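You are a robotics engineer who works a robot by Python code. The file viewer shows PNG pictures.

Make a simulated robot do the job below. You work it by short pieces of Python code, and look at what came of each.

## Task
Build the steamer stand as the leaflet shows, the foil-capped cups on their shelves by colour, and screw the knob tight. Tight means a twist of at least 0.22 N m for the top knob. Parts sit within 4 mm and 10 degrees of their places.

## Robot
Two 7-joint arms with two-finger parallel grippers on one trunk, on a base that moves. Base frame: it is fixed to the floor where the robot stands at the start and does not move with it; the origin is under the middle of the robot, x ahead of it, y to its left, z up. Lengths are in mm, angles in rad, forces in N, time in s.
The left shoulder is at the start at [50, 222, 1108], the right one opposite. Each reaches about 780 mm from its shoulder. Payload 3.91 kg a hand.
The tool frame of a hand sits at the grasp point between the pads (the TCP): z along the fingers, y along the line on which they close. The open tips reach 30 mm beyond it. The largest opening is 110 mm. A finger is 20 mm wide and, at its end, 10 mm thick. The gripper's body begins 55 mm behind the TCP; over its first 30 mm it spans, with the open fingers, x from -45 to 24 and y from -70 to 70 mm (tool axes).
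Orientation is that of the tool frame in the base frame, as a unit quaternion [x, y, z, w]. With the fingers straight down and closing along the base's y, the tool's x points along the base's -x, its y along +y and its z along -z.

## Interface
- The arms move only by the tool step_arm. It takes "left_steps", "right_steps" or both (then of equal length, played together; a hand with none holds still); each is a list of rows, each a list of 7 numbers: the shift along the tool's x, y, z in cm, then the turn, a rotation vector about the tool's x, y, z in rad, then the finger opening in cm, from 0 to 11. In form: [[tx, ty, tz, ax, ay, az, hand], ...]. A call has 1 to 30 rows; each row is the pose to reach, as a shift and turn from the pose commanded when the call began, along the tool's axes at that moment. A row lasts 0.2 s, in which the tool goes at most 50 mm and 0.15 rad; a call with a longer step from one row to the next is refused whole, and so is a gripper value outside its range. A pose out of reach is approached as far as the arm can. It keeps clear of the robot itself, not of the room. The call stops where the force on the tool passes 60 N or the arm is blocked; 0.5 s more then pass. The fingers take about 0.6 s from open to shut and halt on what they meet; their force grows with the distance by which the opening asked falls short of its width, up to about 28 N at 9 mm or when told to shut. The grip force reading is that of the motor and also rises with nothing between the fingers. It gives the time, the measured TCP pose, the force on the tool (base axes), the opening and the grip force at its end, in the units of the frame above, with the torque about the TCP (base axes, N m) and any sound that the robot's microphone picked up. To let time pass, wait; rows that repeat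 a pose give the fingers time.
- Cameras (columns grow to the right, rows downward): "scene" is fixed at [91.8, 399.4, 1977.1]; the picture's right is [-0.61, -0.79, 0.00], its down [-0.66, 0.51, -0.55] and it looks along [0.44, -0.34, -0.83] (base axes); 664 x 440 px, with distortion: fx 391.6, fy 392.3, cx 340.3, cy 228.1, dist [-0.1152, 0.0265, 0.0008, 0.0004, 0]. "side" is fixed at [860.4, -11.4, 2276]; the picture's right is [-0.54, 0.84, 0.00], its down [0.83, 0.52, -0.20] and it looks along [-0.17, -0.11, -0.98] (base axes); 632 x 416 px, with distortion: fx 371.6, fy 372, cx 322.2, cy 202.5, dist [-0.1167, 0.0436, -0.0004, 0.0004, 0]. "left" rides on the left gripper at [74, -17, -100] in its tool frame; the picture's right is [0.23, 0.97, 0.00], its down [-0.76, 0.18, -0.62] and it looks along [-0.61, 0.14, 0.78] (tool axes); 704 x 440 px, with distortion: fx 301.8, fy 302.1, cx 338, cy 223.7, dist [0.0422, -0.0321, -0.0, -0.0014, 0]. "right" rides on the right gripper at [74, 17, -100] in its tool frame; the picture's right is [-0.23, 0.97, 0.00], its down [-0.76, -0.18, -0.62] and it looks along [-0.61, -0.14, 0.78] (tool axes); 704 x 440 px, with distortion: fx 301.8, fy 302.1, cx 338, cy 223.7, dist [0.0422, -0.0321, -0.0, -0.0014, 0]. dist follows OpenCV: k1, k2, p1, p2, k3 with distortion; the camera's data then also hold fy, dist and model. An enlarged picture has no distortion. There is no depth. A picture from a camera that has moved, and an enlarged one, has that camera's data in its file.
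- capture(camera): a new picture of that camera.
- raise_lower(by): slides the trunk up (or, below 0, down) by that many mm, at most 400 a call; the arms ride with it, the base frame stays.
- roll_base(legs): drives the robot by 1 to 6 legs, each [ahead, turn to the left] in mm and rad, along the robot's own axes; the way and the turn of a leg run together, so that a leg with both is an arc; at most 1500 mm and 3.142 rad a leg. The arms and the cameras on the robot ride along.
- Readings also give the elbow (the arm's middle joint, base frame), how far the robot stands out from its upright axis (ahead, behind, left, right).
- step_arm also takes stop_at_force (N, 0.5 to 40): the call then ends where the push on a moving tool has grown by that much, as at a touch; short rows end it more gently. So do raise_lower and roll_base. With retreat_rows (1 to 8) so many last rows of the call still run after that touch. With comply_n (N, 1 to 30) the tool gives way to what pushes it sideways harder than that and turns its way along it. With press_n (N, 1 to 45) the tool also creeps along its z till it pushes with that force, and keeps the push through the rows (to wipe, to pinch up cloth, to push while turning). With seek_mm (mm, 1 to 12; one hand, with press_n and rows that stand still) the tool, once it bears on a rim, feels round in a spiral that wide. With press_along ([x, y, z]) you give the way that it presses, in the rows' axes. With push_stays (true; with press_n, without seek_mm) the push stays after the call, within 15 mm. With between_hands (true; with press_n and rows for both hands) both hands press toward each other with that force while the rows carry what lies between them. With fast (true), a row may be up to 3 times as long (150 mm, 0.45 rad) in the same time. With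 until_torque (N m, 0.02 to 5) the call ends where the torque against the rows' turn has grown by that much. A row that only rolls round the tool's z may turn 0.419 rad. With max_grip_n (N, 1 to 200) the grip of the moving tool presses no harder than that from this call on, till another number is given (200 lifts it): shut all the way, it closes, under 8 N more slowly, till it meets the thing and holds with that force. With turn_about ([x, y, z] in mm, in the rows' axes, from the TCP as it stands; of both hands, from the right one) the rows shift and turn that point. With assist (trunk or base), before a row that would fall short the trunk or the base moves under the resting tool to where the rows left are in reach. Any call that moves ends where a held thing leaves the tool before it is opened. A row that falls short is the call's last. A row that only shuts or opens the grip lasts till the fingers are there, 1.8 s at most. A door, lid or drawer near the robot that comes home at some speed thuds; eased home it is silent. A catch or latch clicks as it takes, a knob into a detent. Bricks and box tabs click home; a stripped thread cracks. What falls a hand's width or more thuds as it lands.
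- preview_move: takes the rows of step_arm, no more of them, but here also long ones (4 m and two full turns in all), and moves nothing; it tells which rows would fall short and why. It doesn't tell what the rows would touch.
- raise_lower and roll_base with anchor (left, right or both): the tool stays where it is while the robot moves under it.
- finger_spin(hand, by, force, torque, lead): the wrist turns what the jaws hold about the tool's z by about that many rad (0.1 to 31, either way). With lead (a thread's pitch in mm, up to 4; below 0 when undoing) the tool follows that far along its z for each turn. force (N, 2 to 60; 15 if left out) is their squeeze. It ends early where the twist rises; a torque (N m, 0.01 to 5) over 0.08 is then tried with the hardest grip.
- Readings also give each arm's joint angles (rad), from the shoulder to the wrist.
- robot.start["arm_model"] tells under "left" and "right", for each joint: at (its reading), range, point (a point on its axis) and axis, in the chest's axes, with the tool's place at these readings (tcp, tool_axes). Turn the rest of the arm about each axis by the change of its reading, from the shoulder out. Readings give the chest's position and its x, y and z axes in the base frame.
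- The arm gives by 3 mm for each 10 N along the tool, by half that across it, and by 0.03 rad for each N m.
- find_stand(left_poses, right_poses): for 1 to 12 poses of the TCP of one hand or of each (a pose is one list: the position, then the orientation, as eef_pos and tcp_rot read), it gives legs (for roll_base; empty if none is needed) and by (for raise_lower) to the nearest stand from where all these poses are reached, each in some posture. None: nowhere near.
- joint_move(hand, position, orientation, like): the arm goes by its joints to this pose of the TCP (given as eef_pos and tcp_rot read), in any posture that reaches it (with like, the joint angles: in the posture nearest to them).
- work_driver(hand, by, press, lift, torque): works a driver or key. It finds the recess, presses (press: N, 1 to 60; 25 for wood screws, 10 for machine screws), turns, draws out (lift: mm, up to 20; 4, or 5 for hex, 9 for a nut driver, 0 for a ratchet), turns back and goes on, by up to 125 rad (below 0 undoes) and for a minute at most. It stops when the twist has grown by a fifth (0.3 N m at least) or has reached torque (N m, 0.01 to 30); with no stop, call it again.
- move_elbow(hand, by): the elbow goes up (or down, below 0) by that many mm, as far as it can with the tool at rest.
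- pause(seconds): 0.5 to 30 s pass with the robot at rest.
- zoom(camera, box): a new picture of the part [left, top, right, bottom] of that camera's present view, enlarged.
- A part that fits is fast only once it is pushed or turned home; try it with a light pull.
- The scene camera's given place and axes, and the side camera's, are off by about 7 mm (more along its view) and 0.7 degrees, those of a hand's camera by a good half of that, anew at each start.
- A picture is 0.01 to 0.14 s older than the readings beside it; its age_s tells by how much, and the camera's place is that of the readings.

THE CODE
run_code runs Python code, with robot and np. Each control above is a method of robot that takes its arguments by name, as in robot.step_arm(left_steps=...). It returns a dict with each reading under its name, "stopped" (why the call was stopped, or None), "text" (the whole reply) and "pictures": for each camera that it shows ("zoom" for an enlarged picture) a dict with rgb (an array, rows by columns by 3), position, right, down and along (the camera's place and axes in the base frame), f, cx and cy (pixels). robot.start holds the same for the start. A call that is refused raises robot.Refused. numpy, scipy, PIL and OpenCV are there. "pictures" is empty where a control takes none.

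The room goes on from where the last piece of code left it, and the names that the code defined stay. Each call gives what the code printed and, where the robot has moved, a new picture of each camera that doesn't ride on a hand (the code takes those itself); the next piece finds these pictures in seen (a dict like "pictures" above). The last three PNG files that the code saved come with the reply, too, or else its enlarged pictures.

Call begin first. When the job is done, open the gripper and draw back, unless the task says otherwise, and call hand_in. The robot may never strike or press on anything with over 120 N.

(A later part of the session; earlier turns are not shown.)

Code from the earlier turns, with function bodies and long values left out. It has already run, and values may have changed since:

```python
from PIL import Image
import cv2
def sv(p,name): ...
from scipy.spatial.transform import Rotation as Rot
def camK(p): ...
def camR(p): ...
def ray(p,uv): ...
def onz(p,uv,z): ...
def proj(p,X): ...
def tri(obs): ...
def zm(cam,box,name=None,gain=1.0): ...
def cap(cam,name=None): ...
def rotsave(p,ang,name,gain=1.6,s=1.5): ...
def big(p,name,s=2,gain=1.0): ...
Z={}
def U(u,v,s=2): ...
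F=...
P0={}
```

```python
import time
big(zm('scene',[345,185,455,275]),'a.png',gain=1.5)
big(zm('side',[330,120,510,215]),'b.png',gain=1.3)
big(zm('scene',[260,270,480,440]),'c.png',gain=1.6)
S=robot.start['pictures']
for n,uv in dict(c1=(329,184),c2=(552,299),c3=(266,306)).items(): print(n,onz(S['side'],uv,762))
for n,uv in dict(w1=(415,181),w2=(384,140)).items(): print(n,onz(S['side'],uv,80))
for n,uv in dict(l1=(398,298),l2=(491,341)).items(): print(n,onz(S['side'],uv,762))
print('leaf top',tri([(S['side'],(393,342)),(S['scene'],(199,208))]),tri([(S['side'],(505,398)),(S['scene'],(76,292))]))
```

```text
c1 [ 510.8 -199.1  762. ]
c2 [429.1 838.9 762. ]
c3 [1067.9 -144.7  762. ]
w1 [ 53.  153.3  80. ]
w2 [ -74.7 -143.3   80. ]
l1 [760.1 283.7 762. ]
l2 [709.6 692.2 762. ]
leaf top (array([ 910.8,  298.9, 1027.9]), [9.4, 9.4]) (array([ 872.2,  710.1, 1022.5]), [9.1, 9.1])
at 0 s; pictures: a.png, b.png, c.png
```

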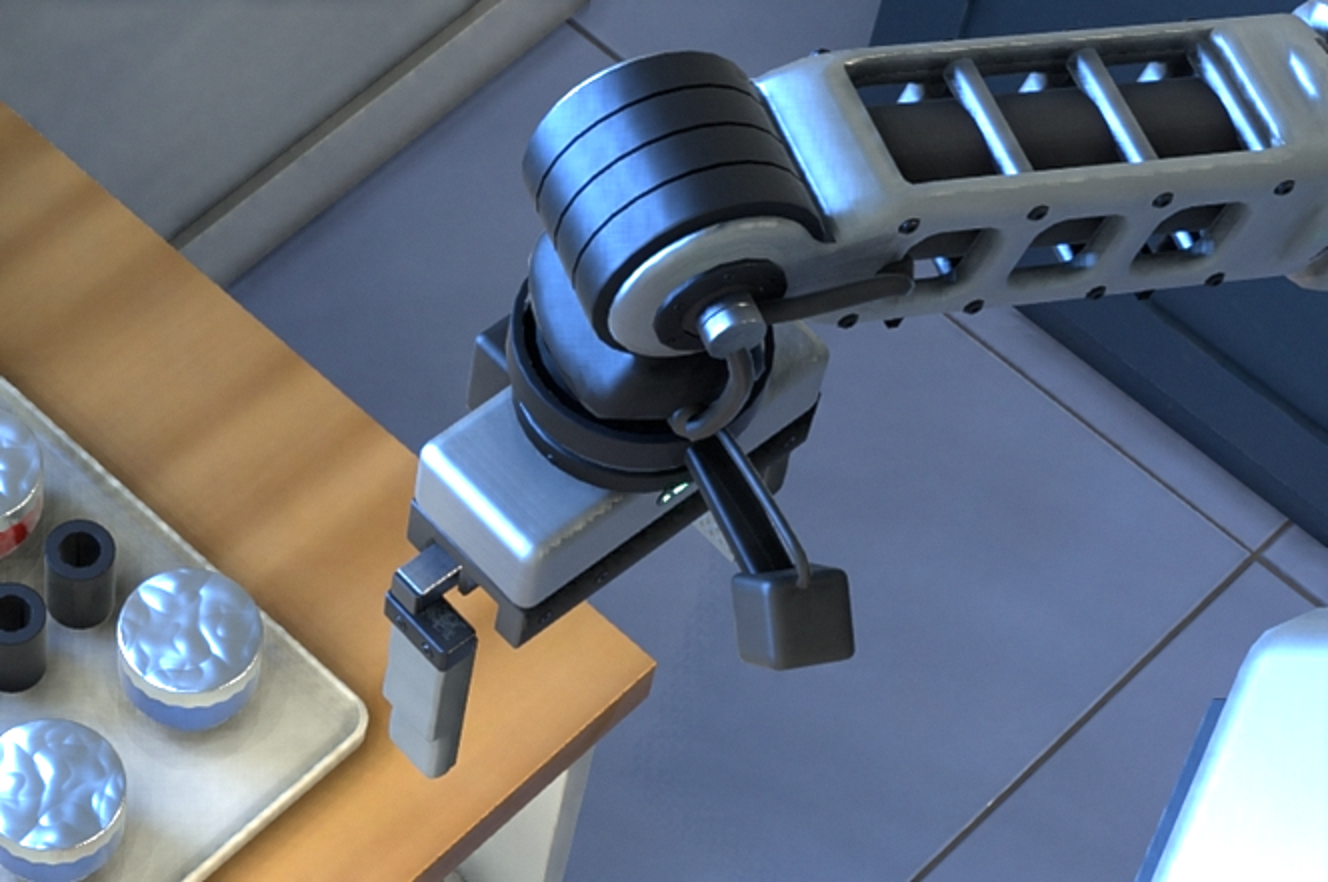

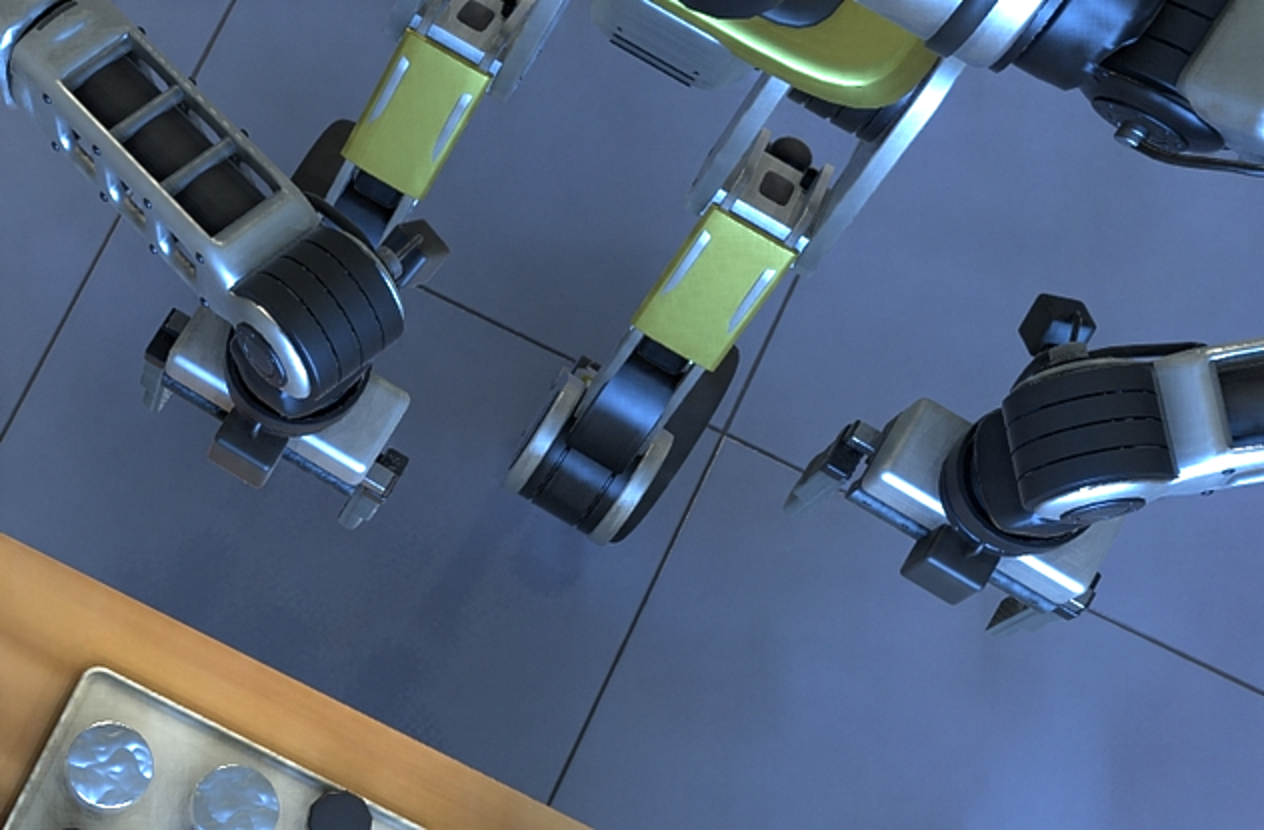

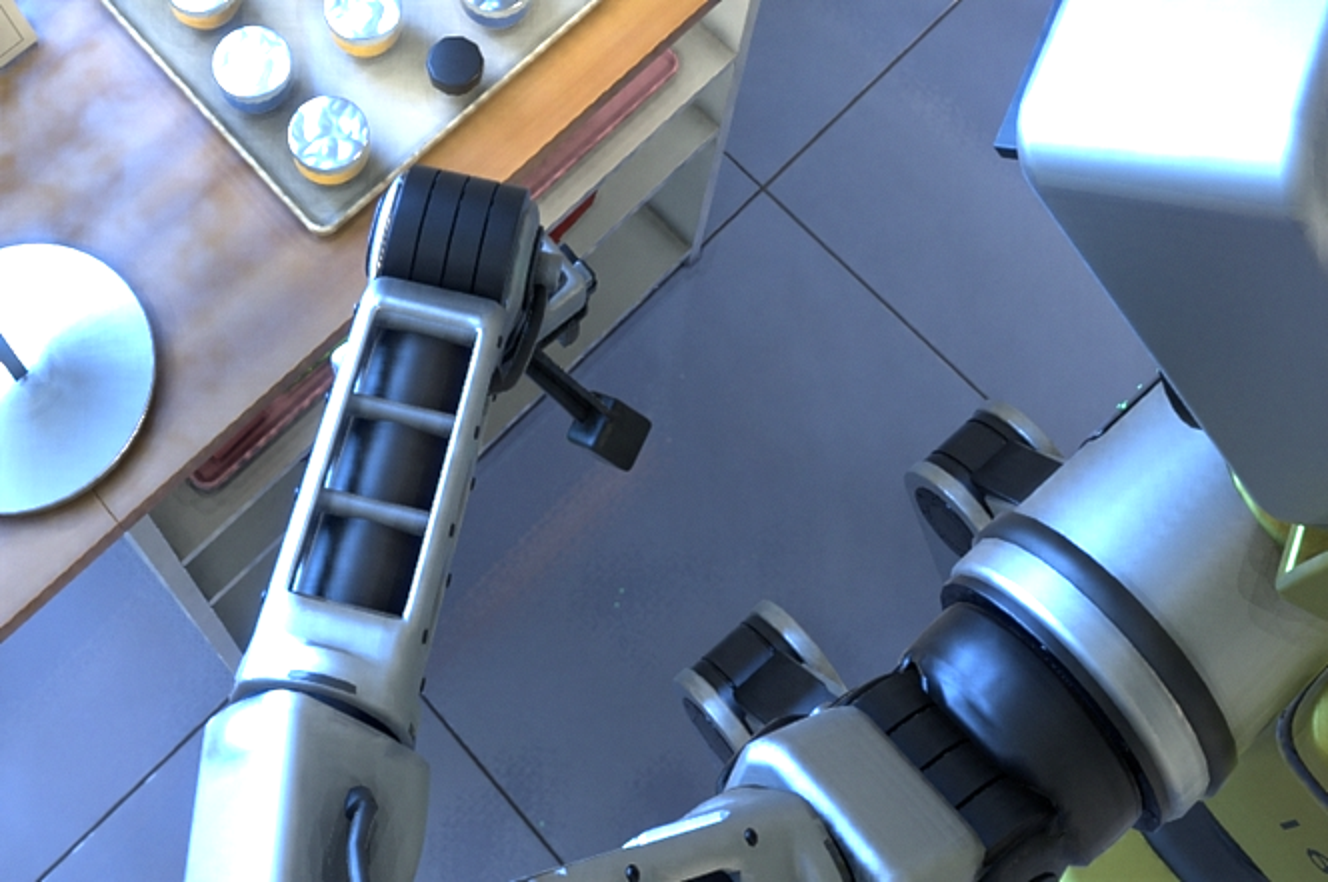

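```python
from scipy.optimize import least_squares
AM=robot.start['arm_model']
def fk(h,q,full=False):
    m=AM[h]; R=np.eye(3); t=np.zeros(3); pts=[]
    for i in range(7):
        a=np.array(m['axis'][i]); a=a/np.linalg.norm(a); p=np.array(m['point'][i])
        pts.append(R@p+t)
        Ri=Rot.from_rotvec(a*(q[i]-m['at'][i])).as_matrix()
        t=R@(p-Ri@p)+t; R=R@Ri
    T=np.array(m['tool_axes']).T
    P=R@np.array(m['tcp'])+t
    return (P,R@T,pts) if full else (P,R@T)
def ori(az,tilt,roll=0):
    a=np.radians(az);t=np.radians(tilt)
    z=np.array([np.sin(t)*np.cos(a),np.sin(t)*np.sin(a),-np.cos(t)]); x=np.array([np.cos(t)*np.cos(a),np.cos(t)*np.sin(a),np.sin(t)])
    return np.array([x,np.cross(z,x),z]).T@Rot.from_rotvec([0,0,np.radians(roll)]).as_matrix()
def quat(R): return Rot.from_matrix(R).as_quat().tolist()
pz=zm('side',[330,120,510,215]); pc=zm('scene',[260,270,480,440])
print('kneeL',tri([(pz,U(560,500)),(pc,U(760,660))]))
print(fk('left',robot.start['left_joint angles']))
for n,uv in dict(a=(692,262),b=(480,455)).items(): print(n,onz(pc,U(*uv),0))
poses=[]
for p,az,t in [((874,42,860),20,58),((874,42,790),20,58),((567,413,1040),80,58),((567,413,810),80,58),((947,218,800),180,0),((607,-56,800),180,0)]:
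    poses.append(list(p)+quat(ori(az,t)))
print(robot.find_stand(right_poses=poses)['text'])
poses=[]
for p,az,t in [((874,42,860),-20,58),((874,42,790),-20,58),((567,413,1040),-20,58),((567,413,810),-20,58),((947,218,800),180,0),((607,-56,800),180,0)]:
    poses.append(list(p)+quat(ori(az,t)))
print(robot.find_stand(left_poses=poses)['text'])
```

```text
kneeL (array([182.8, 102.2, 443.8]), [6.0, 6.0])
(array([320.4, 244.8, -82.2]), array([[-1., -0., -0.],
       [-0.,  1., -0.],
       [ 0., -0., -1.]]))
a [ 541.5 -196.3    0. ]
b [520.5 104.    0. ]
legs: None
by: None
legs: None
by: None
at 0 s; pictures: scene, side, 020_zoom.png, 021_zoom.png
```

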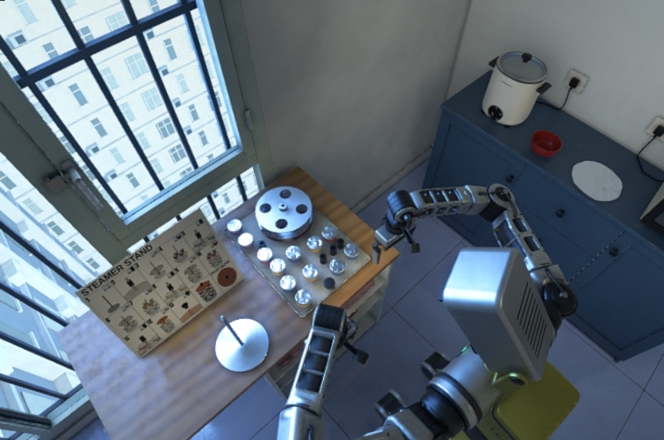

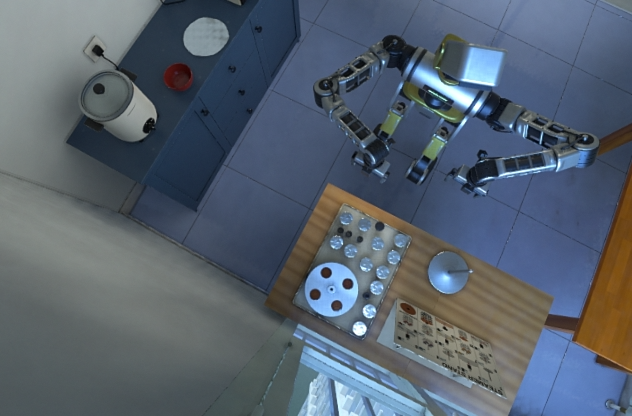

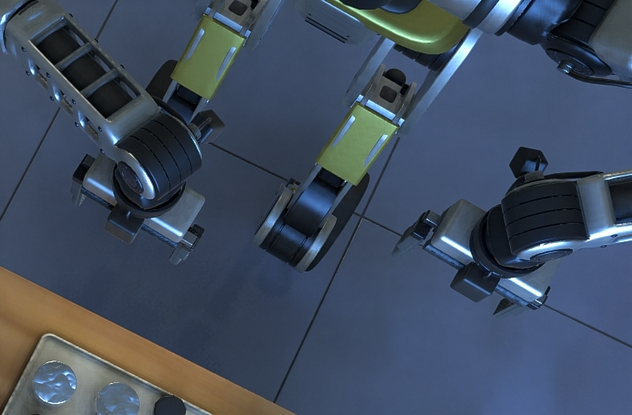

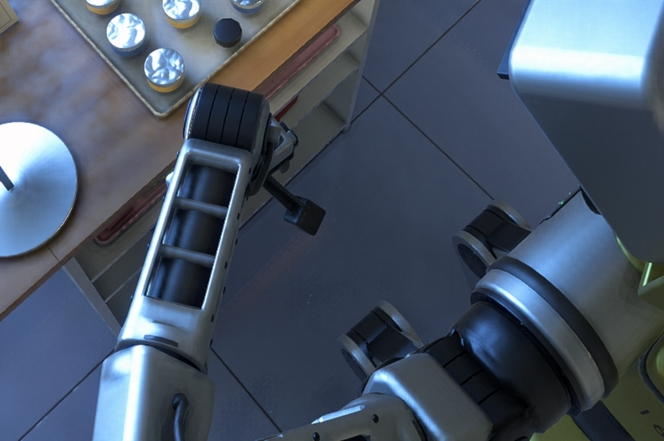

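```python
RNG={h:np.array(AM[h]['range']) for h in AM}
def ik_all(h,P,R,base=(0,0,0,1108),n=12,seed=0):
    bx,by,bh,bz=base; Rb=Rot.from_rotvec([0,0,bh]).as_matrix()
    Pc=Rb.T@(np.array(P,float)-[bx,by,bz]); Rc=Rb.T@R
    lo,hi=RNG[h].T; mid=(lo+hi)/2; rs=np.random.RandomState(seed); out=[]
    def f(q):
        p,r=fk(h,q)
        m=np.minimum(q-lo,hi-q)
        return np.r_[(p-Pc)/10,Rot.from_matrix(r@Rc.T).as_rotvec()*20,0.3*np.maximum(0,0.7-m)]
    for i in range(n):
        q0=lo+(hi-lo)*(0.15+0.7*rs.rand(7))
        s=least_squares(f,q0,bounds=(lo,hi),max_nfev=40)
        if np.linalg.norm(s.fun[:6])<0.15:
            pts=fk(h,s.x,True)[2]
            out.append((float(np.minimum(s.x-lo,hi-s.x).min()),s.x,Rb@pts[3]+[bx,by,bz]))
    out.sort(key=lambda a:-a[0]); return out
np.set_printoptions(precision=2,suppress=True,linewidth=170)
t0=time.time()
for base in [(220,120,0.08,1108)]:
  for h,p,az,t in [('right',(874,42,860),10,58),('right',(874,42,790),10,58),('right',(567,413,1040),75,58),('right',(567,413,810),75,58),('right',(947,218,800),25,45),('right',(607,-56,800),180,0),('right',(823,172,800),180,0),
                 ('left',(567,413,1040),-40,58),('left',(567,413,810),-40,58),('left',(613,459,830),45,-12),('left',(521,459,830),135,-12),('left',(613,367,830),-45,-12),('left',(521,367,830),225,-12),('right',(613,367,830),-45,-12),('right',(521,367,830),225,-12)]:
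    o=ik_all(h,p,ori(az,t),base,n=5)
    print(h,p,az,t,[(round(a,2),b,c.round()) for a,b,c in o[:1]])
print(time.time()-t0)
```

```text
right (874, 42, 860) 10 58 [(0.85, array([ 0.95,  0.48, -1.11,  1.44,  0.23, -0.92, -2.16]), array([ 523., -201.,  957.]))]
right (874, 42, 790) 10 58 [(0.82, array([ 0.84,  0.42, -1.12,  1.29,  0.08, -0.77, -2.09]), array([ 509., -185.,  929.]))]
right (567, 413, 1040) 75 58 [(0.31, array([ 1.69, -0.09, -1.57,  1.64, -2.12,  0.72,  0.82]), array([ 575.,  -27., 1144.]))]
right (567, 413, 810) 75 58 [(0.21, array([ 0.85, -0.1 , -1.48,  1.42, -2.66,  0.63,  0.42]), array([505., -31., 915.]))]
right (947, 218, 800) 25 45 []
right (607, -56, 800) 180 0 [(0.48, array([ 1.39,  0.93, -1.78,  2.03, -1.83,  1.31, -1.92]), array([ 494., -309., 1070.]))]
right (823, 172, 800) 180 0 []
left (567, 413, 1040) -40 58 [(0.15, array([ 0.94,  1.87, -0.9 ,  2.37, -1.02,  0.52, -0.46]), array([ 179.,  630., 1160.]))]
left (567, 413, 810) -40 58 [(0.4, array([-0.45,  1.42, -0.23,  2.11, -1.14,  0.13, -1.02]), array([ 224.,  638., 1054.]))]
left (613, 459, 830) 45 -12 [(0.68, array([ 1.57,  1.06, -1.87,  1.66,  1.75, -1.33, -1.88]), array([ 394.,  608., 1102.]))]
left (521, 459, 830) 135 -12 [(0.13, array([-0.11,  1.12, -0.01,  2.23, -1.96,  1.54,  2.88]), array([236., 612., 976.]))]
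left (613, 367, 830) -45 -12 [(0.57, array([ 1.62,  0.74, -1.95,  1.78, -1.57,  1.44,  0.17]), array([ 469.,  550., 1113.]))]
left (521, 367, 830) 225 -12 [(0.14, array([ 1.52,  1.02, -1.92,  2.37, -2.06,  1.43, -1.01]), array([ 403.,  602., 1093.]))]
right (613, 367, 830) -45 -12 []
right (521, 367, 830) 225 -12 [(0.01, array([ 1.33, -0.39, -1.68,  1.3 , -1.96,  1.39, -2.12]), array([ 535.,   55., 1041.]))]
6.423556804656982
at 0 s; pictures: none, as the robot has not moved
```

```python
def best(h,p,az,t,base,n=4,roll=0):
    o=ik_all(h,p,ori(az,t,roll),base,n=n)
    return round(o[0][0],2) if o else None
t0=time.time()
for base in [(220,0,0,1108),(150,0,0,1108)]:
    print(base)
    for name,p,t in [('rodtop',(567,413,1040),58),('rodlow',(567,413,810),58),('plates',(874,42,860),58),('lid',(874,42,785),58),('R4',(947,218,800),45),('R3',(867,210,800),30)]:
        print(name,[(az,best('left',p,az,t,base)) for az in (-60,-40,-20,0,20,40,60,90)])
    for ph in (45,135,225,315):
        p=(567+65*np.cos(np.radians(ph)),413+65*np.sin(np.radians(ph)),830)
        print(ph,best('left',p,ph,-12,base),best('left',np.array(p)+[0,0,200],ph,-12,base),best('left',p,ph+180,40,base))
print(time.time()-t0)
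```

```text
(220, 0, 0, 1108)
rodtop [(-60, 0.7), (-40, 0.48), (-20, 0.26), (0, 0.06), (20, None), (40, None), (60, 0.02), (90, 0.19)]
rodlow [(-60, 0.7), (-40, 0.7), (-20, 0.5), (0, 0.33), (20, 0.1), (40, 0.04), (60, 0.3), (90, 0.33)]
plates [(-60, 0.77), (-40, 0.83), (-20, 0.16), (0, 0.22), (20, 0.38), (40, 0.11), (60, None), (90, None)]
lid [(-60, 0.58), (-40, 0.74), (-20, 0.06), (0, 0.17), (20, 0.29), (40, None), (60, None), (90, None)]
R4 [(-60, None), (-40, None), (-20, 0.43), (0, 0.59), (20, 0.42), (40, None), (60, None), (90, None)]
R3 [(-60, 0.55), (-40, 0.86), (-20, 0.95), (0, 0.7), (20, 0.7), (40, 0.69), (60, 0.5), (90, None)]
45 0.61 0.42 0.22
135 0.55 0.53 0.67
225 0.18 0.21 0.0
315 0.54 0.34 0.23
(150, 0, 0, 1108)
rodtop [(-60, 0.81), (-40, 0.66), (-20, 0.42), (0, 0.24), (20, 0.14), (40, 0.16), (60, 0.28), (90, 0.21)]
rodlow [(-60, 0.84), (-40, 0.7), (-20, 0.65), (0, 0.48), (20, 0.4), (40, 0.06), (60, 0.41), (90, 0.35)]
plates [(-60, None), (-40, 0.51), (-20, 0.55), (0, 0.39), (20, None), (40, None), (60, None), (90, None)]
lid [(-60, None), (-40, None), (-20, 0.38), (0, 0.17), (20, None), (40, None), (60, None), (90, None)]
R4 [(-60, None), (-40, None), (-20, None), (0, None), (20, None), (40, None), (60, None), (90, None)]
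R3 [(-60, None), (-40, None), (-20, None), (0, None), (20, None), (40, None), (60, None), (90, None)]
45 0.56 0.19 None
135 0.5 0.57 0.82
225 0.42 0.44 0.2
315 0.56 0.23 0.23
42.92971086502075
at 0 s; pictures: none, as the robot has not moved
```

```python
ST={}
def upd(r):
    for k,v in r.items():
        if k not in('pictures',): ST[k]=v
    return r
upd(robot.start)
def pose(h): return np.array(ST[h+'_eef_pos'],float),Rot.from_quat(ST[h+'_tcp_rot']).as_matrix()
def show(h):
    P,R=pose(h)
    print(h,'P',P,'z',R[:,2].round(3).tolist(),'x',R[:,0].round(3).tolist(),'F',ST[h+'_contact_force'],'T',ST[h+'_wrist_torque'],'gap',ST[h+'_finger_gap'],ST[h+'_grasp_force'],'elb',ST[h+'_elbow'],'q',ST[h+'_joint angles'],'stop',ST['stopped'])
r=upd(robot.roll_base(legs=[[200,0]],stop_at_force=10)); print(r['text'])
```

```text
time_s: 4.5
left_eef_pos: [520.3, 241.6, 1026.6]
left_tcp_rot: [0.005, 1.0, -0.001, 0.0]
left_contact_force: [-0.1, 0.5, -0.5]
left_wrist_torque: [0.03, 0.01, 0.01]
left_finger_gap: 109.8
left_grasp_force: 0.1
left_joint angles: [-0.353, 2.217, 0.579, 2.236, -1.002, 1.314, -2.251]
left_elbow: [333.9, 451.1, 1277.2]
right_eef_pos: [644.4, -75.5, 1012.6]
right_tcp_rot: [0.004, 1.0, 0.0, 0.0]
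right_contact_force: [0.4, -0.2, 0.7]
right_wrist_torque: [0.0, 0.02, 0.05]
right_finger_gap: 110.1
right_grasp_force: 0.1
right_joint angles: [1.634, 0.417, -1.342, 1.607, -1.503, 1.822, -1.936]
right_elbow: [522.4, -328.6, 1129.5]
trunk travel left (down, up): [-350.0, 132.0]
robot x, y, heading: [196.9, -3.0, -0.007]
stands out: [492.0, 293.0, 526.0, 390.0]
chest position: [197.0, -0.8, 1108.8]
chest axes: [[1.0, -0.0078, -0.0003], [0.0078, 1.0, 0.0], [0.0003, 0.0, 1.0]]
at 4 s; pictures: scene, side
```

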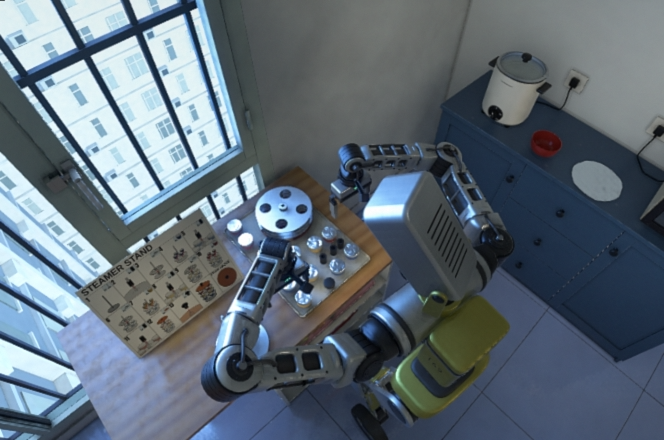

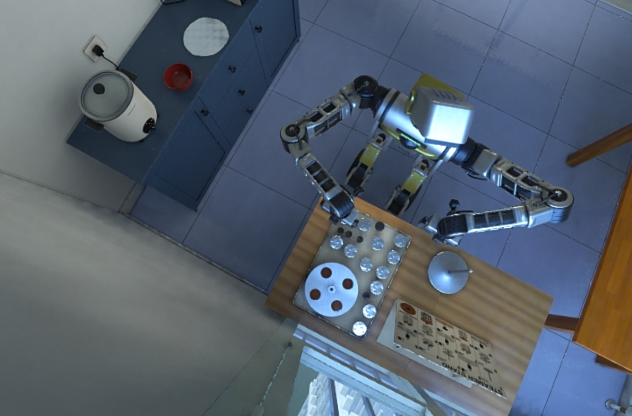

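```python
CMD={}; GR={'left':11.0,'right':11.0}
for h in ('left','right'): CMD[h]=pose(h)
ROD=np.array([567.,413.])
def segdist(a,b,c,d):
    t=np.linspace(0,1,25)[:,None]; A=a+(b-a)*t; B=c+(d-c)*t
    return float(np.min(np.linalg.norm(A[:,None]-B[None],axis=2)))
def armpts(h):
    C=np.array(ST['chest position']);A=np.array(ST['chest axes']).T
    P,R,pts=fk(h,ST[h+'_joint angles'],True)
    return [C+A@p for p in (pts[1],pts[3],pts[5],P)]
def clr(h):
    s,e,w,t=armpts(h); c=np.r_[ROD,770]; d=np.r_[ROD,1015]
    return [round(segdist(a,b,c,d)) for a,b in ((s,e),(e,w),(w,t))]
def mkrows(h,wps,step=25,astep=0.1,grip=None,start=None):
    P0_,R0_=CMD[h] if start is None else start
    rows=[];Pa,Ra=P0_,R0_; g=GR[h] if grip is None else grip
    for Pb,Rb in wps:
        Pb=np.array(Pb,float); rv=Rot.from_matrix(Ra.T@Rb).as_rotvec()
        n=max(1,int(np.ceil(max(np.linalg.norm(Pb-Pa)/step,np.linalg.norm(rv)/astep)-1e-6)))
        for i in range(1,n+1):
            s=i/n; P=Pa+(Pb-Pa)*s; R=Ra@Rot.from_rotvec(rv*s).as_matrix()
            rows.append((P,R))
        Pa,Ra=Pb,Rb
    return rows
def torow(h,P,R,g):
    P0_,R0_=CMD[h]
    return [float(x) for x in np.r_[R0_.T@(P-P0_)/10,Rot.from_matrix(R0_.T@R).as_rotvec(),g]]
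LOG=[]
def play(h,rows,grip=None,quiet=False,**kw):
    if grip is not None: GR[h]=grip
    for i in range(0,len(rows),30):
        ch=rows[i:i+30]
        r=upd(robot.step_arm(**{h+'_steps':[torow(h,P,R,GR[h]) for P,R in ch]},**kw))
        Pm,Rm=pose(h); dev=Pm-ch[-1][0]; da=Rot.from_matrix(Rm@ch[-1][1].T).as_rotvec()
        if r['stopped'] or np.linalg.norm(dev)>6 or np.linalg.norm(da)>0.04:
            print('!! stopped/short:',r['stopped'],dev,da); print([l for l in r['text'].split('\n') if not l.startswith(('left_','right_','chest','trunk','robot x','stands'))])
            CMD[h]=(Pm,Rm); return False
        CMD[h]=ch[-1]; LOG.append((h,ch[-1][0].copy(),ch[-1][1].copy(),dev,da))
        ex=[l for l in r['text'].split('\n') if not l.startswith(('left_','right_','chest','trunk','robot x','stands','time_s'))]
        if ex: print(ex)
    if not quiet:
        print(h,'at',CMD[h][0],'dev',dev,(da*1000).round(0),'F',ST[h+'_contact_force'],'gap',ST[h+'_finger_gap'],'elb',ST[h+'_elbow'],'clr',clr(h),'q',np.array(ST[h+'_joint angles']),'chestz',ST['chest position'][2])
    return True
def go(h,P,R=None,step=25,astep=0.1,grip=None,**kw):
    if R is None: R=CMD[h][1]
    return play(h,mkrows(h,[(P,R)],step,astep),grip,**kw)
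def prev(h,wps):
    r=robot.preview_move(**{h+'_steps':[torow(h,np.array(P,float),R,GR[h]) for P,R in wps]}); return r['text']
print(prev('left',[((560,200,1030),ori(255,0)),((620,150,1000),ori(330,0))]))
go('left',(560,200,1030),ori(255,0))
go('left',(620,150,1000),ori(330,0))
cap('left','a.png')
```

```text
every row is in reach
["left joints allow a turn about the tool's z of: [2.269, -4.014]"]
left at [ 560.  200. 1030.] dev [-0.6 -0.2 -0.2] [2. 4. 1.] F [0.8, -0.3, 0.0] gap 109.8 elb [379.9, 413.1, 1291.3] clr [322, 278, 214] q [-0.55  2.39  0.75  2.08 -0.96  1.28 -0.89] chestz 1106.7
["left joints allow a turn about the tool's z of: [3.491, -2.443]"]
left at [ 620.  150. 1000.] dev [1.1 1.1 0.5] [-1. -4.  8.] F [-0.5, 0.0, -0.1] gap 109.8 elb [454.4, 375.1, 1264.2] clr [275, 258, 267] q [-0.88  2.54  0.95  1.84 -1.06  1.28  0.48] chestz 1110.2
at 11 s; pictures: scene, side, a.png
```

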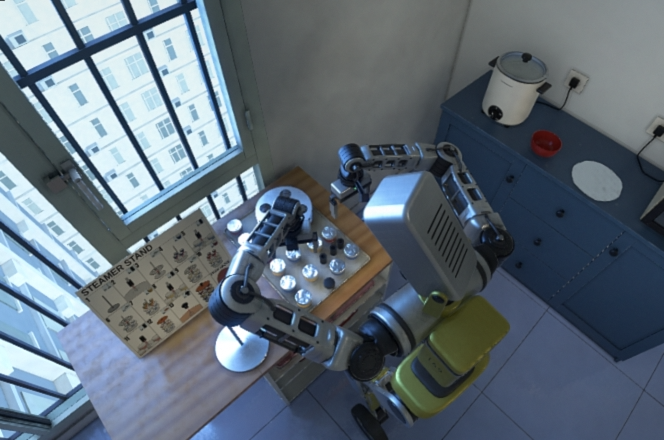

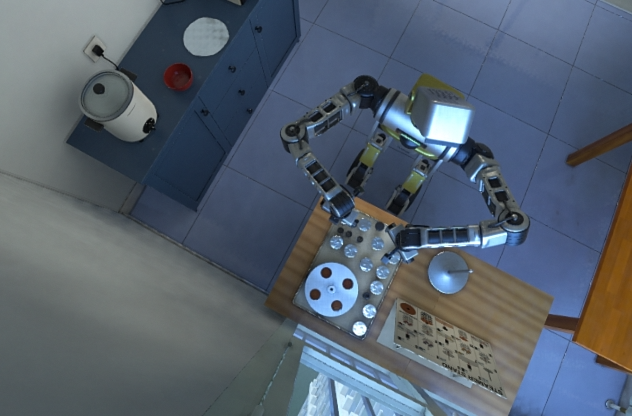

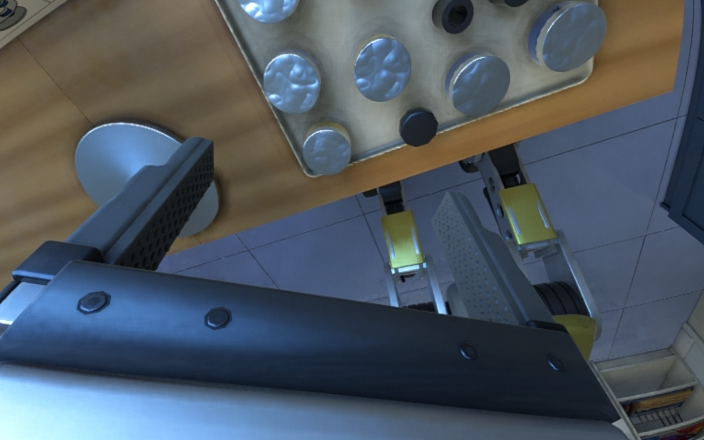

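```python
VIEWS=[]
def calview(h):
    P,R=pose(h)
    tiles=[zm(h,b) for b in ([0,0,352,220],[352,0,704,220],[176,0,528,220])]
    VIEWS.append(dict(h=h,Pm=P,Rm=R,Pc=CMD[h][0].copy(),Rc=CMD[h][1].copy(),tiles=tiles,full=cap(h)))
L=[((640,250,1110),-10,30,0),((670,340,1110),0,55,0),((660,450,1120),-20,60,0),((660,540,1120),-35,60,0),((680,480,1130),-30,60,30),((700,440,1130),-30,55,-30),((730,440,1130),-20,35,0),((730,500,1130),-60,35,0)]
print(prev('left',[(p,ori(a,t,ro)) for p,a,t,ro in L]))
go('left',(630,180,1100))
for i,(p,a,t,ro) in enumerate(L):
    if not go('left',p,ori(a,t,ro)): break
    if i>0: calview('left')
    if min(clr('left'))<95: print('close'); break
def sheet(ims,name,cols=3,s=0.6):
    ims=[cv2.resize(i,None,fx=s,fy=s,interpolation=cv2.INTER_AREA if s<1 else cv2.INTER_CUBIC) for i in ims]
    H=max(i.shape[0] for i in ims);W=max(i.shape[1] for i in ims)
    o=np.zeros((H*((len(ims)+cols-1)//cols),W*cols,3),'uint8')
    for k,i in enumerate(ims): o[k//cols*H:k//cols*H+i.shape[0],k%cols*W:k%cols*W+i.shape[1]]=i
    Image.fromarray(o).save(name)
sheet([v['full']['rgb'] for v in VIEWS],'a.png')
```

```text
left hand would fall short: row 8 (row 8: the arm is stretched; short by 3.0 mm and 0.035 rad; the last pose is in reach with the trunk moved by 50.0 mm; with assist the robot looks for a place from which the rows are in reach)
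["left joints allow a turn about the tool's z of: [3.491, -2.618]"]
left at [ 630.  180. 1100.] dev [-0.5  2.4 -0.4] [-4. -1.  4.] F [-0.2, -0.9, -0.6] gap 109.8 elb [423.2, 385.4, 1288.3] clr [303, 299, 254] q [-0.73  2.5   1.02  1.67 -0.93  1.54  0.31] chestz 1110.0
["left joints allow a turn about the tool's z of: [3.665, -2.269]"]
left at [ 640.  250. 1110.] dev [-2.   1.3 -0.8] [-0. -2. -4.] F [0.1, 0.4, 0.3] gap 109.8 elb [341.7, 471.3, 1245.3] clr [317, 276, 201] q [-0.51  2.1   0.9   2.03 -1.35  1.23  0.71] chestz 1108.6
["left joints allow a turn about the tool's z of: [3.84, -2.094]"]
left at [ 670.  340. 1110.] dev [ 0.3 -1.4 -0.4] [-0.  4. -0.] F [0.3, -0.7, -0.2] gap 109.8 elb [291.2, 510.6, 1156.5] clr [315, 218, 156] q [-0.47  1.73  0.81  2.16 -1.93  1.06  0.85] chestz 1109.4
["left joints allow a turn about the tool's z of: [2.793, -3.142]"]
left at [ 660.  450. 1120.] dev [-2.4 -1.6  1.6] [-0. -8.  2.] F [0.4, -0.6, -0.1] gap 109.8 elb [254.8, 518.1, 1072.4] clr [323, 225, 144] q [-0.34  1.4   0.84  1.8  -1.41  1.06 -0.22] chestz 1109.4
["left joints allow a turn about the tool's z of: [1.92, -4.887]"]
left at [ 660.  540. 1120.] dev [-1.3  0.   0.5] [-5.  1.  2.] F [-0.3, -0.2, 0.4] gap 109.8 elb [272.0, 515.7, 1126.7] clr [318, 280, 190] q [-0.34  1.61  0.67  1.19 -0.8   1.26 -0.97] chestz 1109.4
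["left joints allow a turn about the tool's z of: [1.745, -4.189]"]
left at [ 680.  480. 1130.] dev [-1.1  0.2  0.9] [ 0. -1.  3.] F [-0.1, 0.2, 0.0] gap 109.8 elb [269.5, 517.8, 1120.1] clr [319, 250, 175] q [-0.3   1.58  0.67  1.47 -1.    1.07 -1.18] chestz 1109.4
["left joints allow a turn about the tool's z of: [2.967, -4.014]"]
left at [ 700.  440. 1130.] dev [-0.3  1.  -1.5] [2. 3. 5.] F [0.8, 0.7, 0.1] gap 109.8 elb [288.7, 514.3, 1159.1] clr [317, 239, 176] q [-0.39  1.73  0.67  1.51 -0.98  1.   -0.02] chestz 1107.6
["left joints allow a turn about the tool's z of: [2.793, -3.84]"]
left at [ 730.  440. 1130.] dev [-1.9 -0.1 -0.6] [2. 0. 2.] F [0.1, -0.8, -0.7] gap 109.8 elb [340.7, 475.7, 1233.0] clr [310, 262, 200] q [-0.53  2.08  0.64  1.31 -0.99  1.14 -0.31] chestz 1107.5
!! stopped/short: None [-1.1 -4.  -1. ] [-0.   -0.    0.04]
['time_s: 25.8', 'left hand out of reach, approached as far as the arm can: row 7 (row 7: the arm is stretched; short by 4.0 mm and 0.035 rad)', "left joints allow a turn about the tool's z of: [1.571, -4.363]"]
at 26 s; pictures: scene, side, a.png
```

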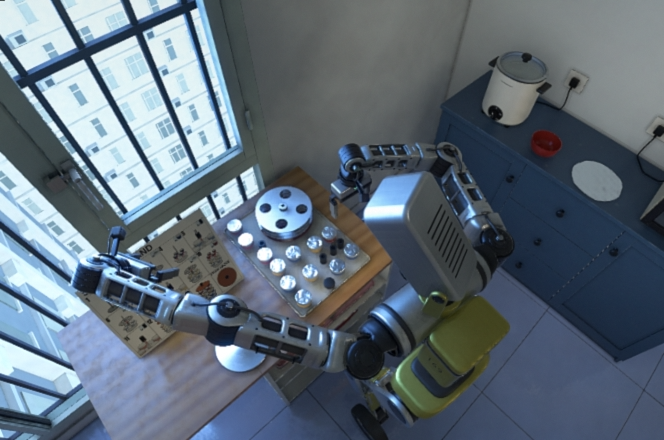

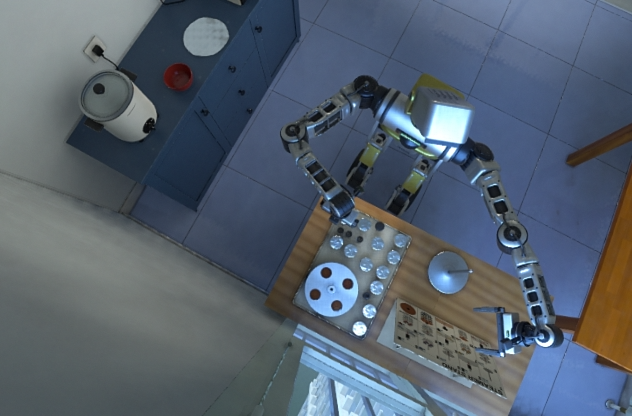

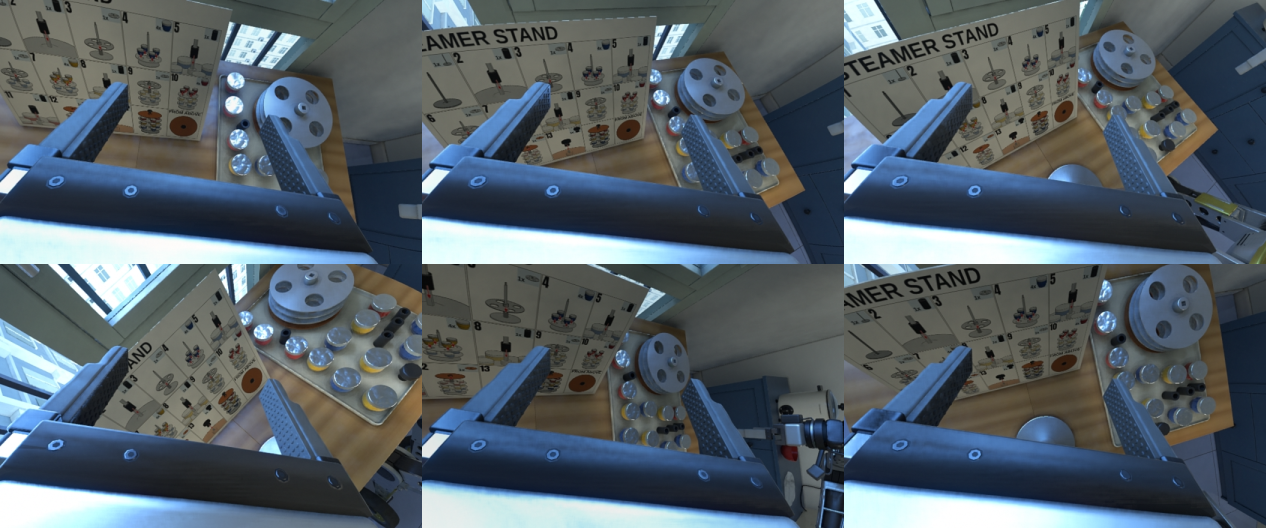

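```python
_play=play
def play(h,rows,grip=None,quiet=False,**kw):
    if grip is not None: GR[h]=grip
    for i in range(0,len(rows),30):
        ch=rows[i:i+30]
        r=upd(robot.step_arm(**{h+'_steps':[torow(h,P,R,GR[h]) for P,R in ch]},**kw))
        Pm,Rm=pose(h); dev=Pm-ch[-1][0]; da=Rot.from_matrix(Rm@ch[-1][1].T).as_rotvec()
        ex=[l for l in r['text'].split('\n') if not l.startswith(('left_','right_','chest','trunk tr','robot x','stands','time_s','left joints allow','right joints allow'))]
        if ex: print(ex)
        if r['stopped'] or any('out of reach' in l for l in ex) or np.linalg.norm(dev)>8 or np.linalg.norm(da)>0.05:
            print('!! stopped/short:',r['stopped'],'at',Pm,dev,da,'F',ST[h+'_contact_force'])
            CMD[h]=(Pm,Rm); return False
        CMD[h]=ch[-1]; LOG.append((h,ch[-1][0].copy(),ch[-1][1].copy(),dev,da))
    if not quiet:
        print(h,'at',CMD[h][0],'dev',dev,(da*1000).round(0),'F',ST[h+'_contact_force'],'gap',ST[h+'_finger_gap'],'elb',ST[h+'_elbow'],'clr',clr(h),'q',np.array(ST[h+'_joint angles']))
    return True
for v in VIEWS: v['seg']=0
L=[((680,400,1120),-30,35,0),((700,380,1110),-100,0,0),((700,380,1110),-140,0,0),((680,380,1110),-180,-10,0),((680,300,1100),-200,-10,0),((650,400,1100),-160,-20,0)]
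print(prev('left',[(p,ori(a,t,ro)) for p,a,t,ro in L]))
for i,(p,a,t,ro) in enumerate(L):
    if not go('left',p,ori(a,t,ro)): break
    calview('left'); VIEWS[-1]['seg']=1
sheet([v['full']['rgb'] for v in VIEWS[6:]],'a.png')
```

```text
every row is in reach
left at [ 680.  400. 1120.] dev [ 1.4 -1.1 -1.2] [-2. -5.  2.] F [0.0, 0.2, 0.8] gap 109.8 elb [304.8, 496.8, 1211.4] clr [322, 253, 156] q [-0.36  1.94  0.59  1.58 -1.03  1.18 -0.32]
left at [ 700.  380. 1110.] dev [0.7 0.2 0.8] [-4.  5.  6.] F [0.3, 0.0, 0.9] gap 109.8 elb [416.3, 407.7, 1269.8] clr [291, 268, 167] q [-0.73  2.41  0.71  1.13 -0.95  1.65 -1.58]
left at [ 700.  380. 1110.] dev [ 1.2 -0.1  2.2] [ 1. -4.  7.] F [-0.1, 0.4, -0.2] gap 109.8 elb [418.4, 415.8, 1262.5] clr [284, 264, 168] q [-0.77  2.37  0.81  1.13 -1.03  1.68 -2.25]
left at [ 680.  380. 1110.] dev [-0.1  0.3  0.6] [ 4. -4.  2.] F [-0.4, 0.6, 0.7] gap 109.8 elb [373.3, 452.2, 1247.4] clr [299, 263, 152] q [-0.65  2.19  0.85  1.43 -1.17  1.56 -2.81]
left at [ 680.  300. 1100.] dev [ 1.2  0.6 -0.1] [6. 1. 2.] F [0.1, 0.3, 0.4] gap 109.8 elb [394.9, 438.1, 1252.7] clr [291, 262, 182] q [-0.73  2.26  0.94  1.54 -1.11  1.49 -2.96]
left at [ 650.  400. 1100.] dev [-0.9  0.5  0.5] [-1. -4.  6.] F [-0.6, 0.1, 0.2] gap 109.8 elb [325.2, 485.3, 1219.5] clr [315, 254, 121] q [-0.49  1.99  0.79  1.73 -1.42  1.5  -2.34]
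at 38 s; pictures: scene, side, a.png
```

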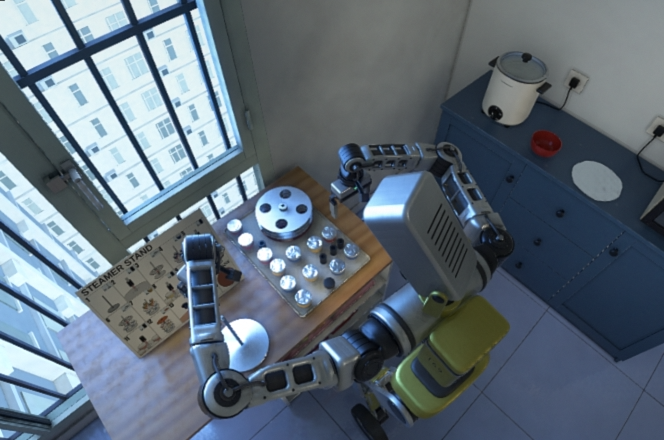

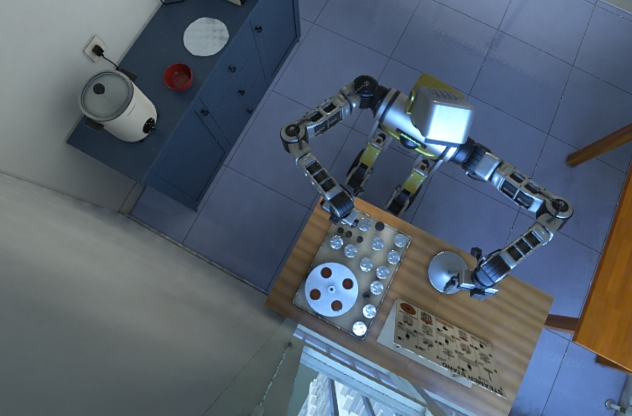

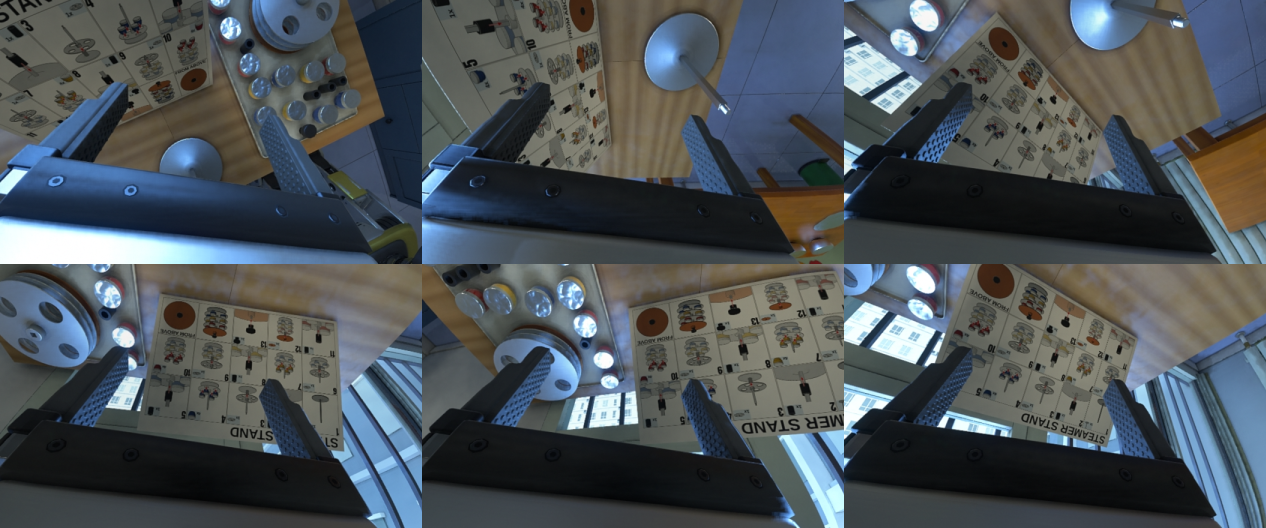

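```python
print(prev('left',[((620,450,1120),ori(-100,0)),((470,480,1120),ori(-50,40))]))
go('left',(620,450,1120),ori(-100,0)); go('left',(470,480,1120),ori(-50,40))
L=[((640,-40,1060),120,0,0),((640,20,1060),70,35,0),((680,100,1060),60,70,0),((660,160,1060),70,70,0),((720,140,1060),65,65,30),((680,140,1080),60,70,-30)]
print(prev('right',[(p,ori(a,t,ro)) for p,a,t,ro in L]))
FV=[]
FV.append(dict(h='scene',tiles=[zm('scene',b) for b in ([70,240,200,326],[140,200,270,286],[130,255,260,341],[90,280,220,366])]))
FV.append(dict(h='side',tiles=[zm('side',b) for b in ([380,290,485,359],[415,320,520,400])]))
sheet([t['rgb'] for v in FV for t in v['tiles']],'a.png')
```

```text
every row is in reach
left at [ 620.  450. 1120.] dev [-0.7 -0.6  1. ] [-1.  2.  6.] F [-0.3, -0.7, -0.2] gap 109.8 elb [340.6, 472.9, 1243.0] clr [315, 278, 124] q [-0.5   2.09  0.7   1.36 -1.14  1.79 -1.6 ]
left at [ 470.  480. 1120.] dev [ 0.4 -1.7  3. ] [-1.  3.  4.] F [0.1, 0.1, -0.1] gap 109.8 elb [217.2, 511.7, 1044.7] clr [342, 324, 158] q [-0.54  1.26  1.45  1.73 -1.12  2.   -0.65]
every row is in reach
at 43 s; pictures: scene, side, a.png
```

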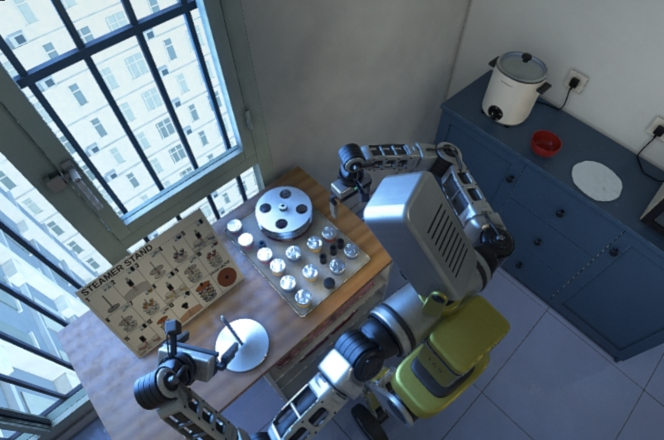

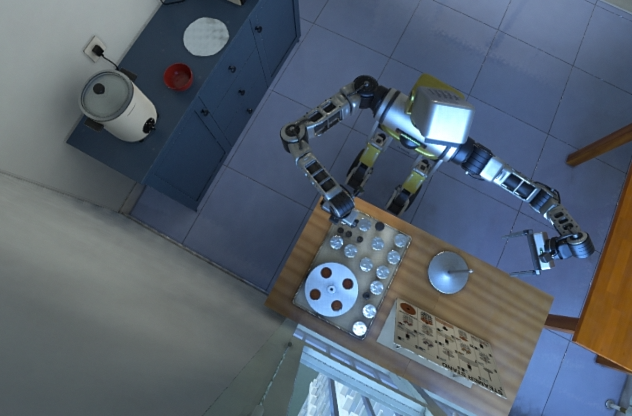

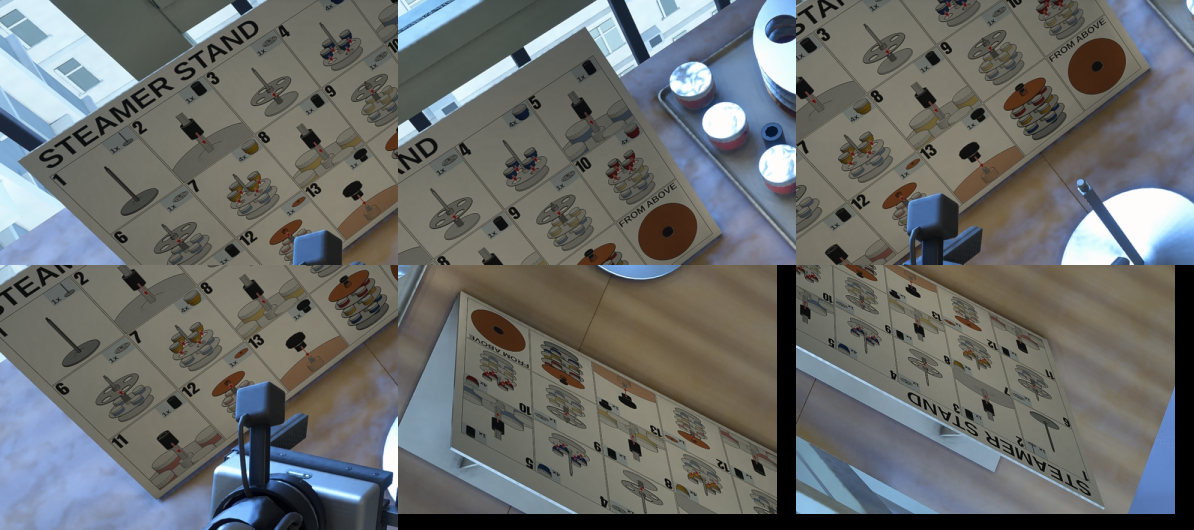

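```python
n0=len(VIEWS)
for i,(p,a,t,ro) in enumerate(L):
    if not go('right',p,ori(a,t,ro)): break
    if i>1: calview('right'); VIEWS[-1]['seg']=2
sheet([v['full']['rgb'] for v in VIEWS[n0:]],'a.png',cols=2,s=0.8)
```

```text
right at [ 640.  -40. 1060.] dev [0.  2.  0.8] [-3. -1. -2.] F [-0.3, 0.1, 0.4] gap 110.1 elb [523.7, -297.2, 1188.2] clr [710, 515, 460] q [ 1.84  0.31 -1.47  1.49 -1.32  1.77 -0.88]
right at [ 640.   20. 1060.] dev [-0.3 -0.3  0.7] [ 1. -1. -4.] F [-1.2, 0.3, -0.5] gap 110.1 elb [511.4, -346.5, 1153.0] clr [720, 536, 403] q [ 1.72  0.49 -1.4   1.78 -1.44  1.18  0.1 ]
right at [ 680.  100. 1060.] dev [ 0.3 -1.7 -1.6] [-2. -2.  1.] F [-0.3, -0.2, -0.6] gap 110.1 elb [521.4, -333.0, 1078.7] clr [716, 482, 337] q [ 1.43  0.43 -1.37  1.85 -2.23  0.62  0.61]
right at [ 660.  160. 1060.] dev [-0.2  0.3  2.1] [-5.  1. -5.] F [0.0, -0.1, -0.5] gap 110.1 elb [537.0, -289.6, 1089.9] clr [696, 437, 274] q [ 1.5   0.28 -1.43  1.72 -2.02  0.53  0.42]
right at [ 720.  140. 1060.] dev [-2.1 -2.5  1.6] [-3.  1.  0.] F [0.2, 0.7, -0.6] gap 110.1 elb [536.0, -278.1, 1087.9] clr [691, 455, 316] q [ 1.46  0.25 -1.34  1.53 -1.86  0.65  0.71]
right at [ 680.  140. 1080.] dev [ 0.4 -0.4 -2.3] [ 1. -2. -1.] F [0.4, 0.1, 0.4] gap 110.1 elb [533.8, -298.5, 1122.9] clr [704, 448, 304] q [ 1.58  0.31 -1.5   1.76 -2.29  0.57  0.27]
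at 56 s; pictures: scene, side, a.png
```

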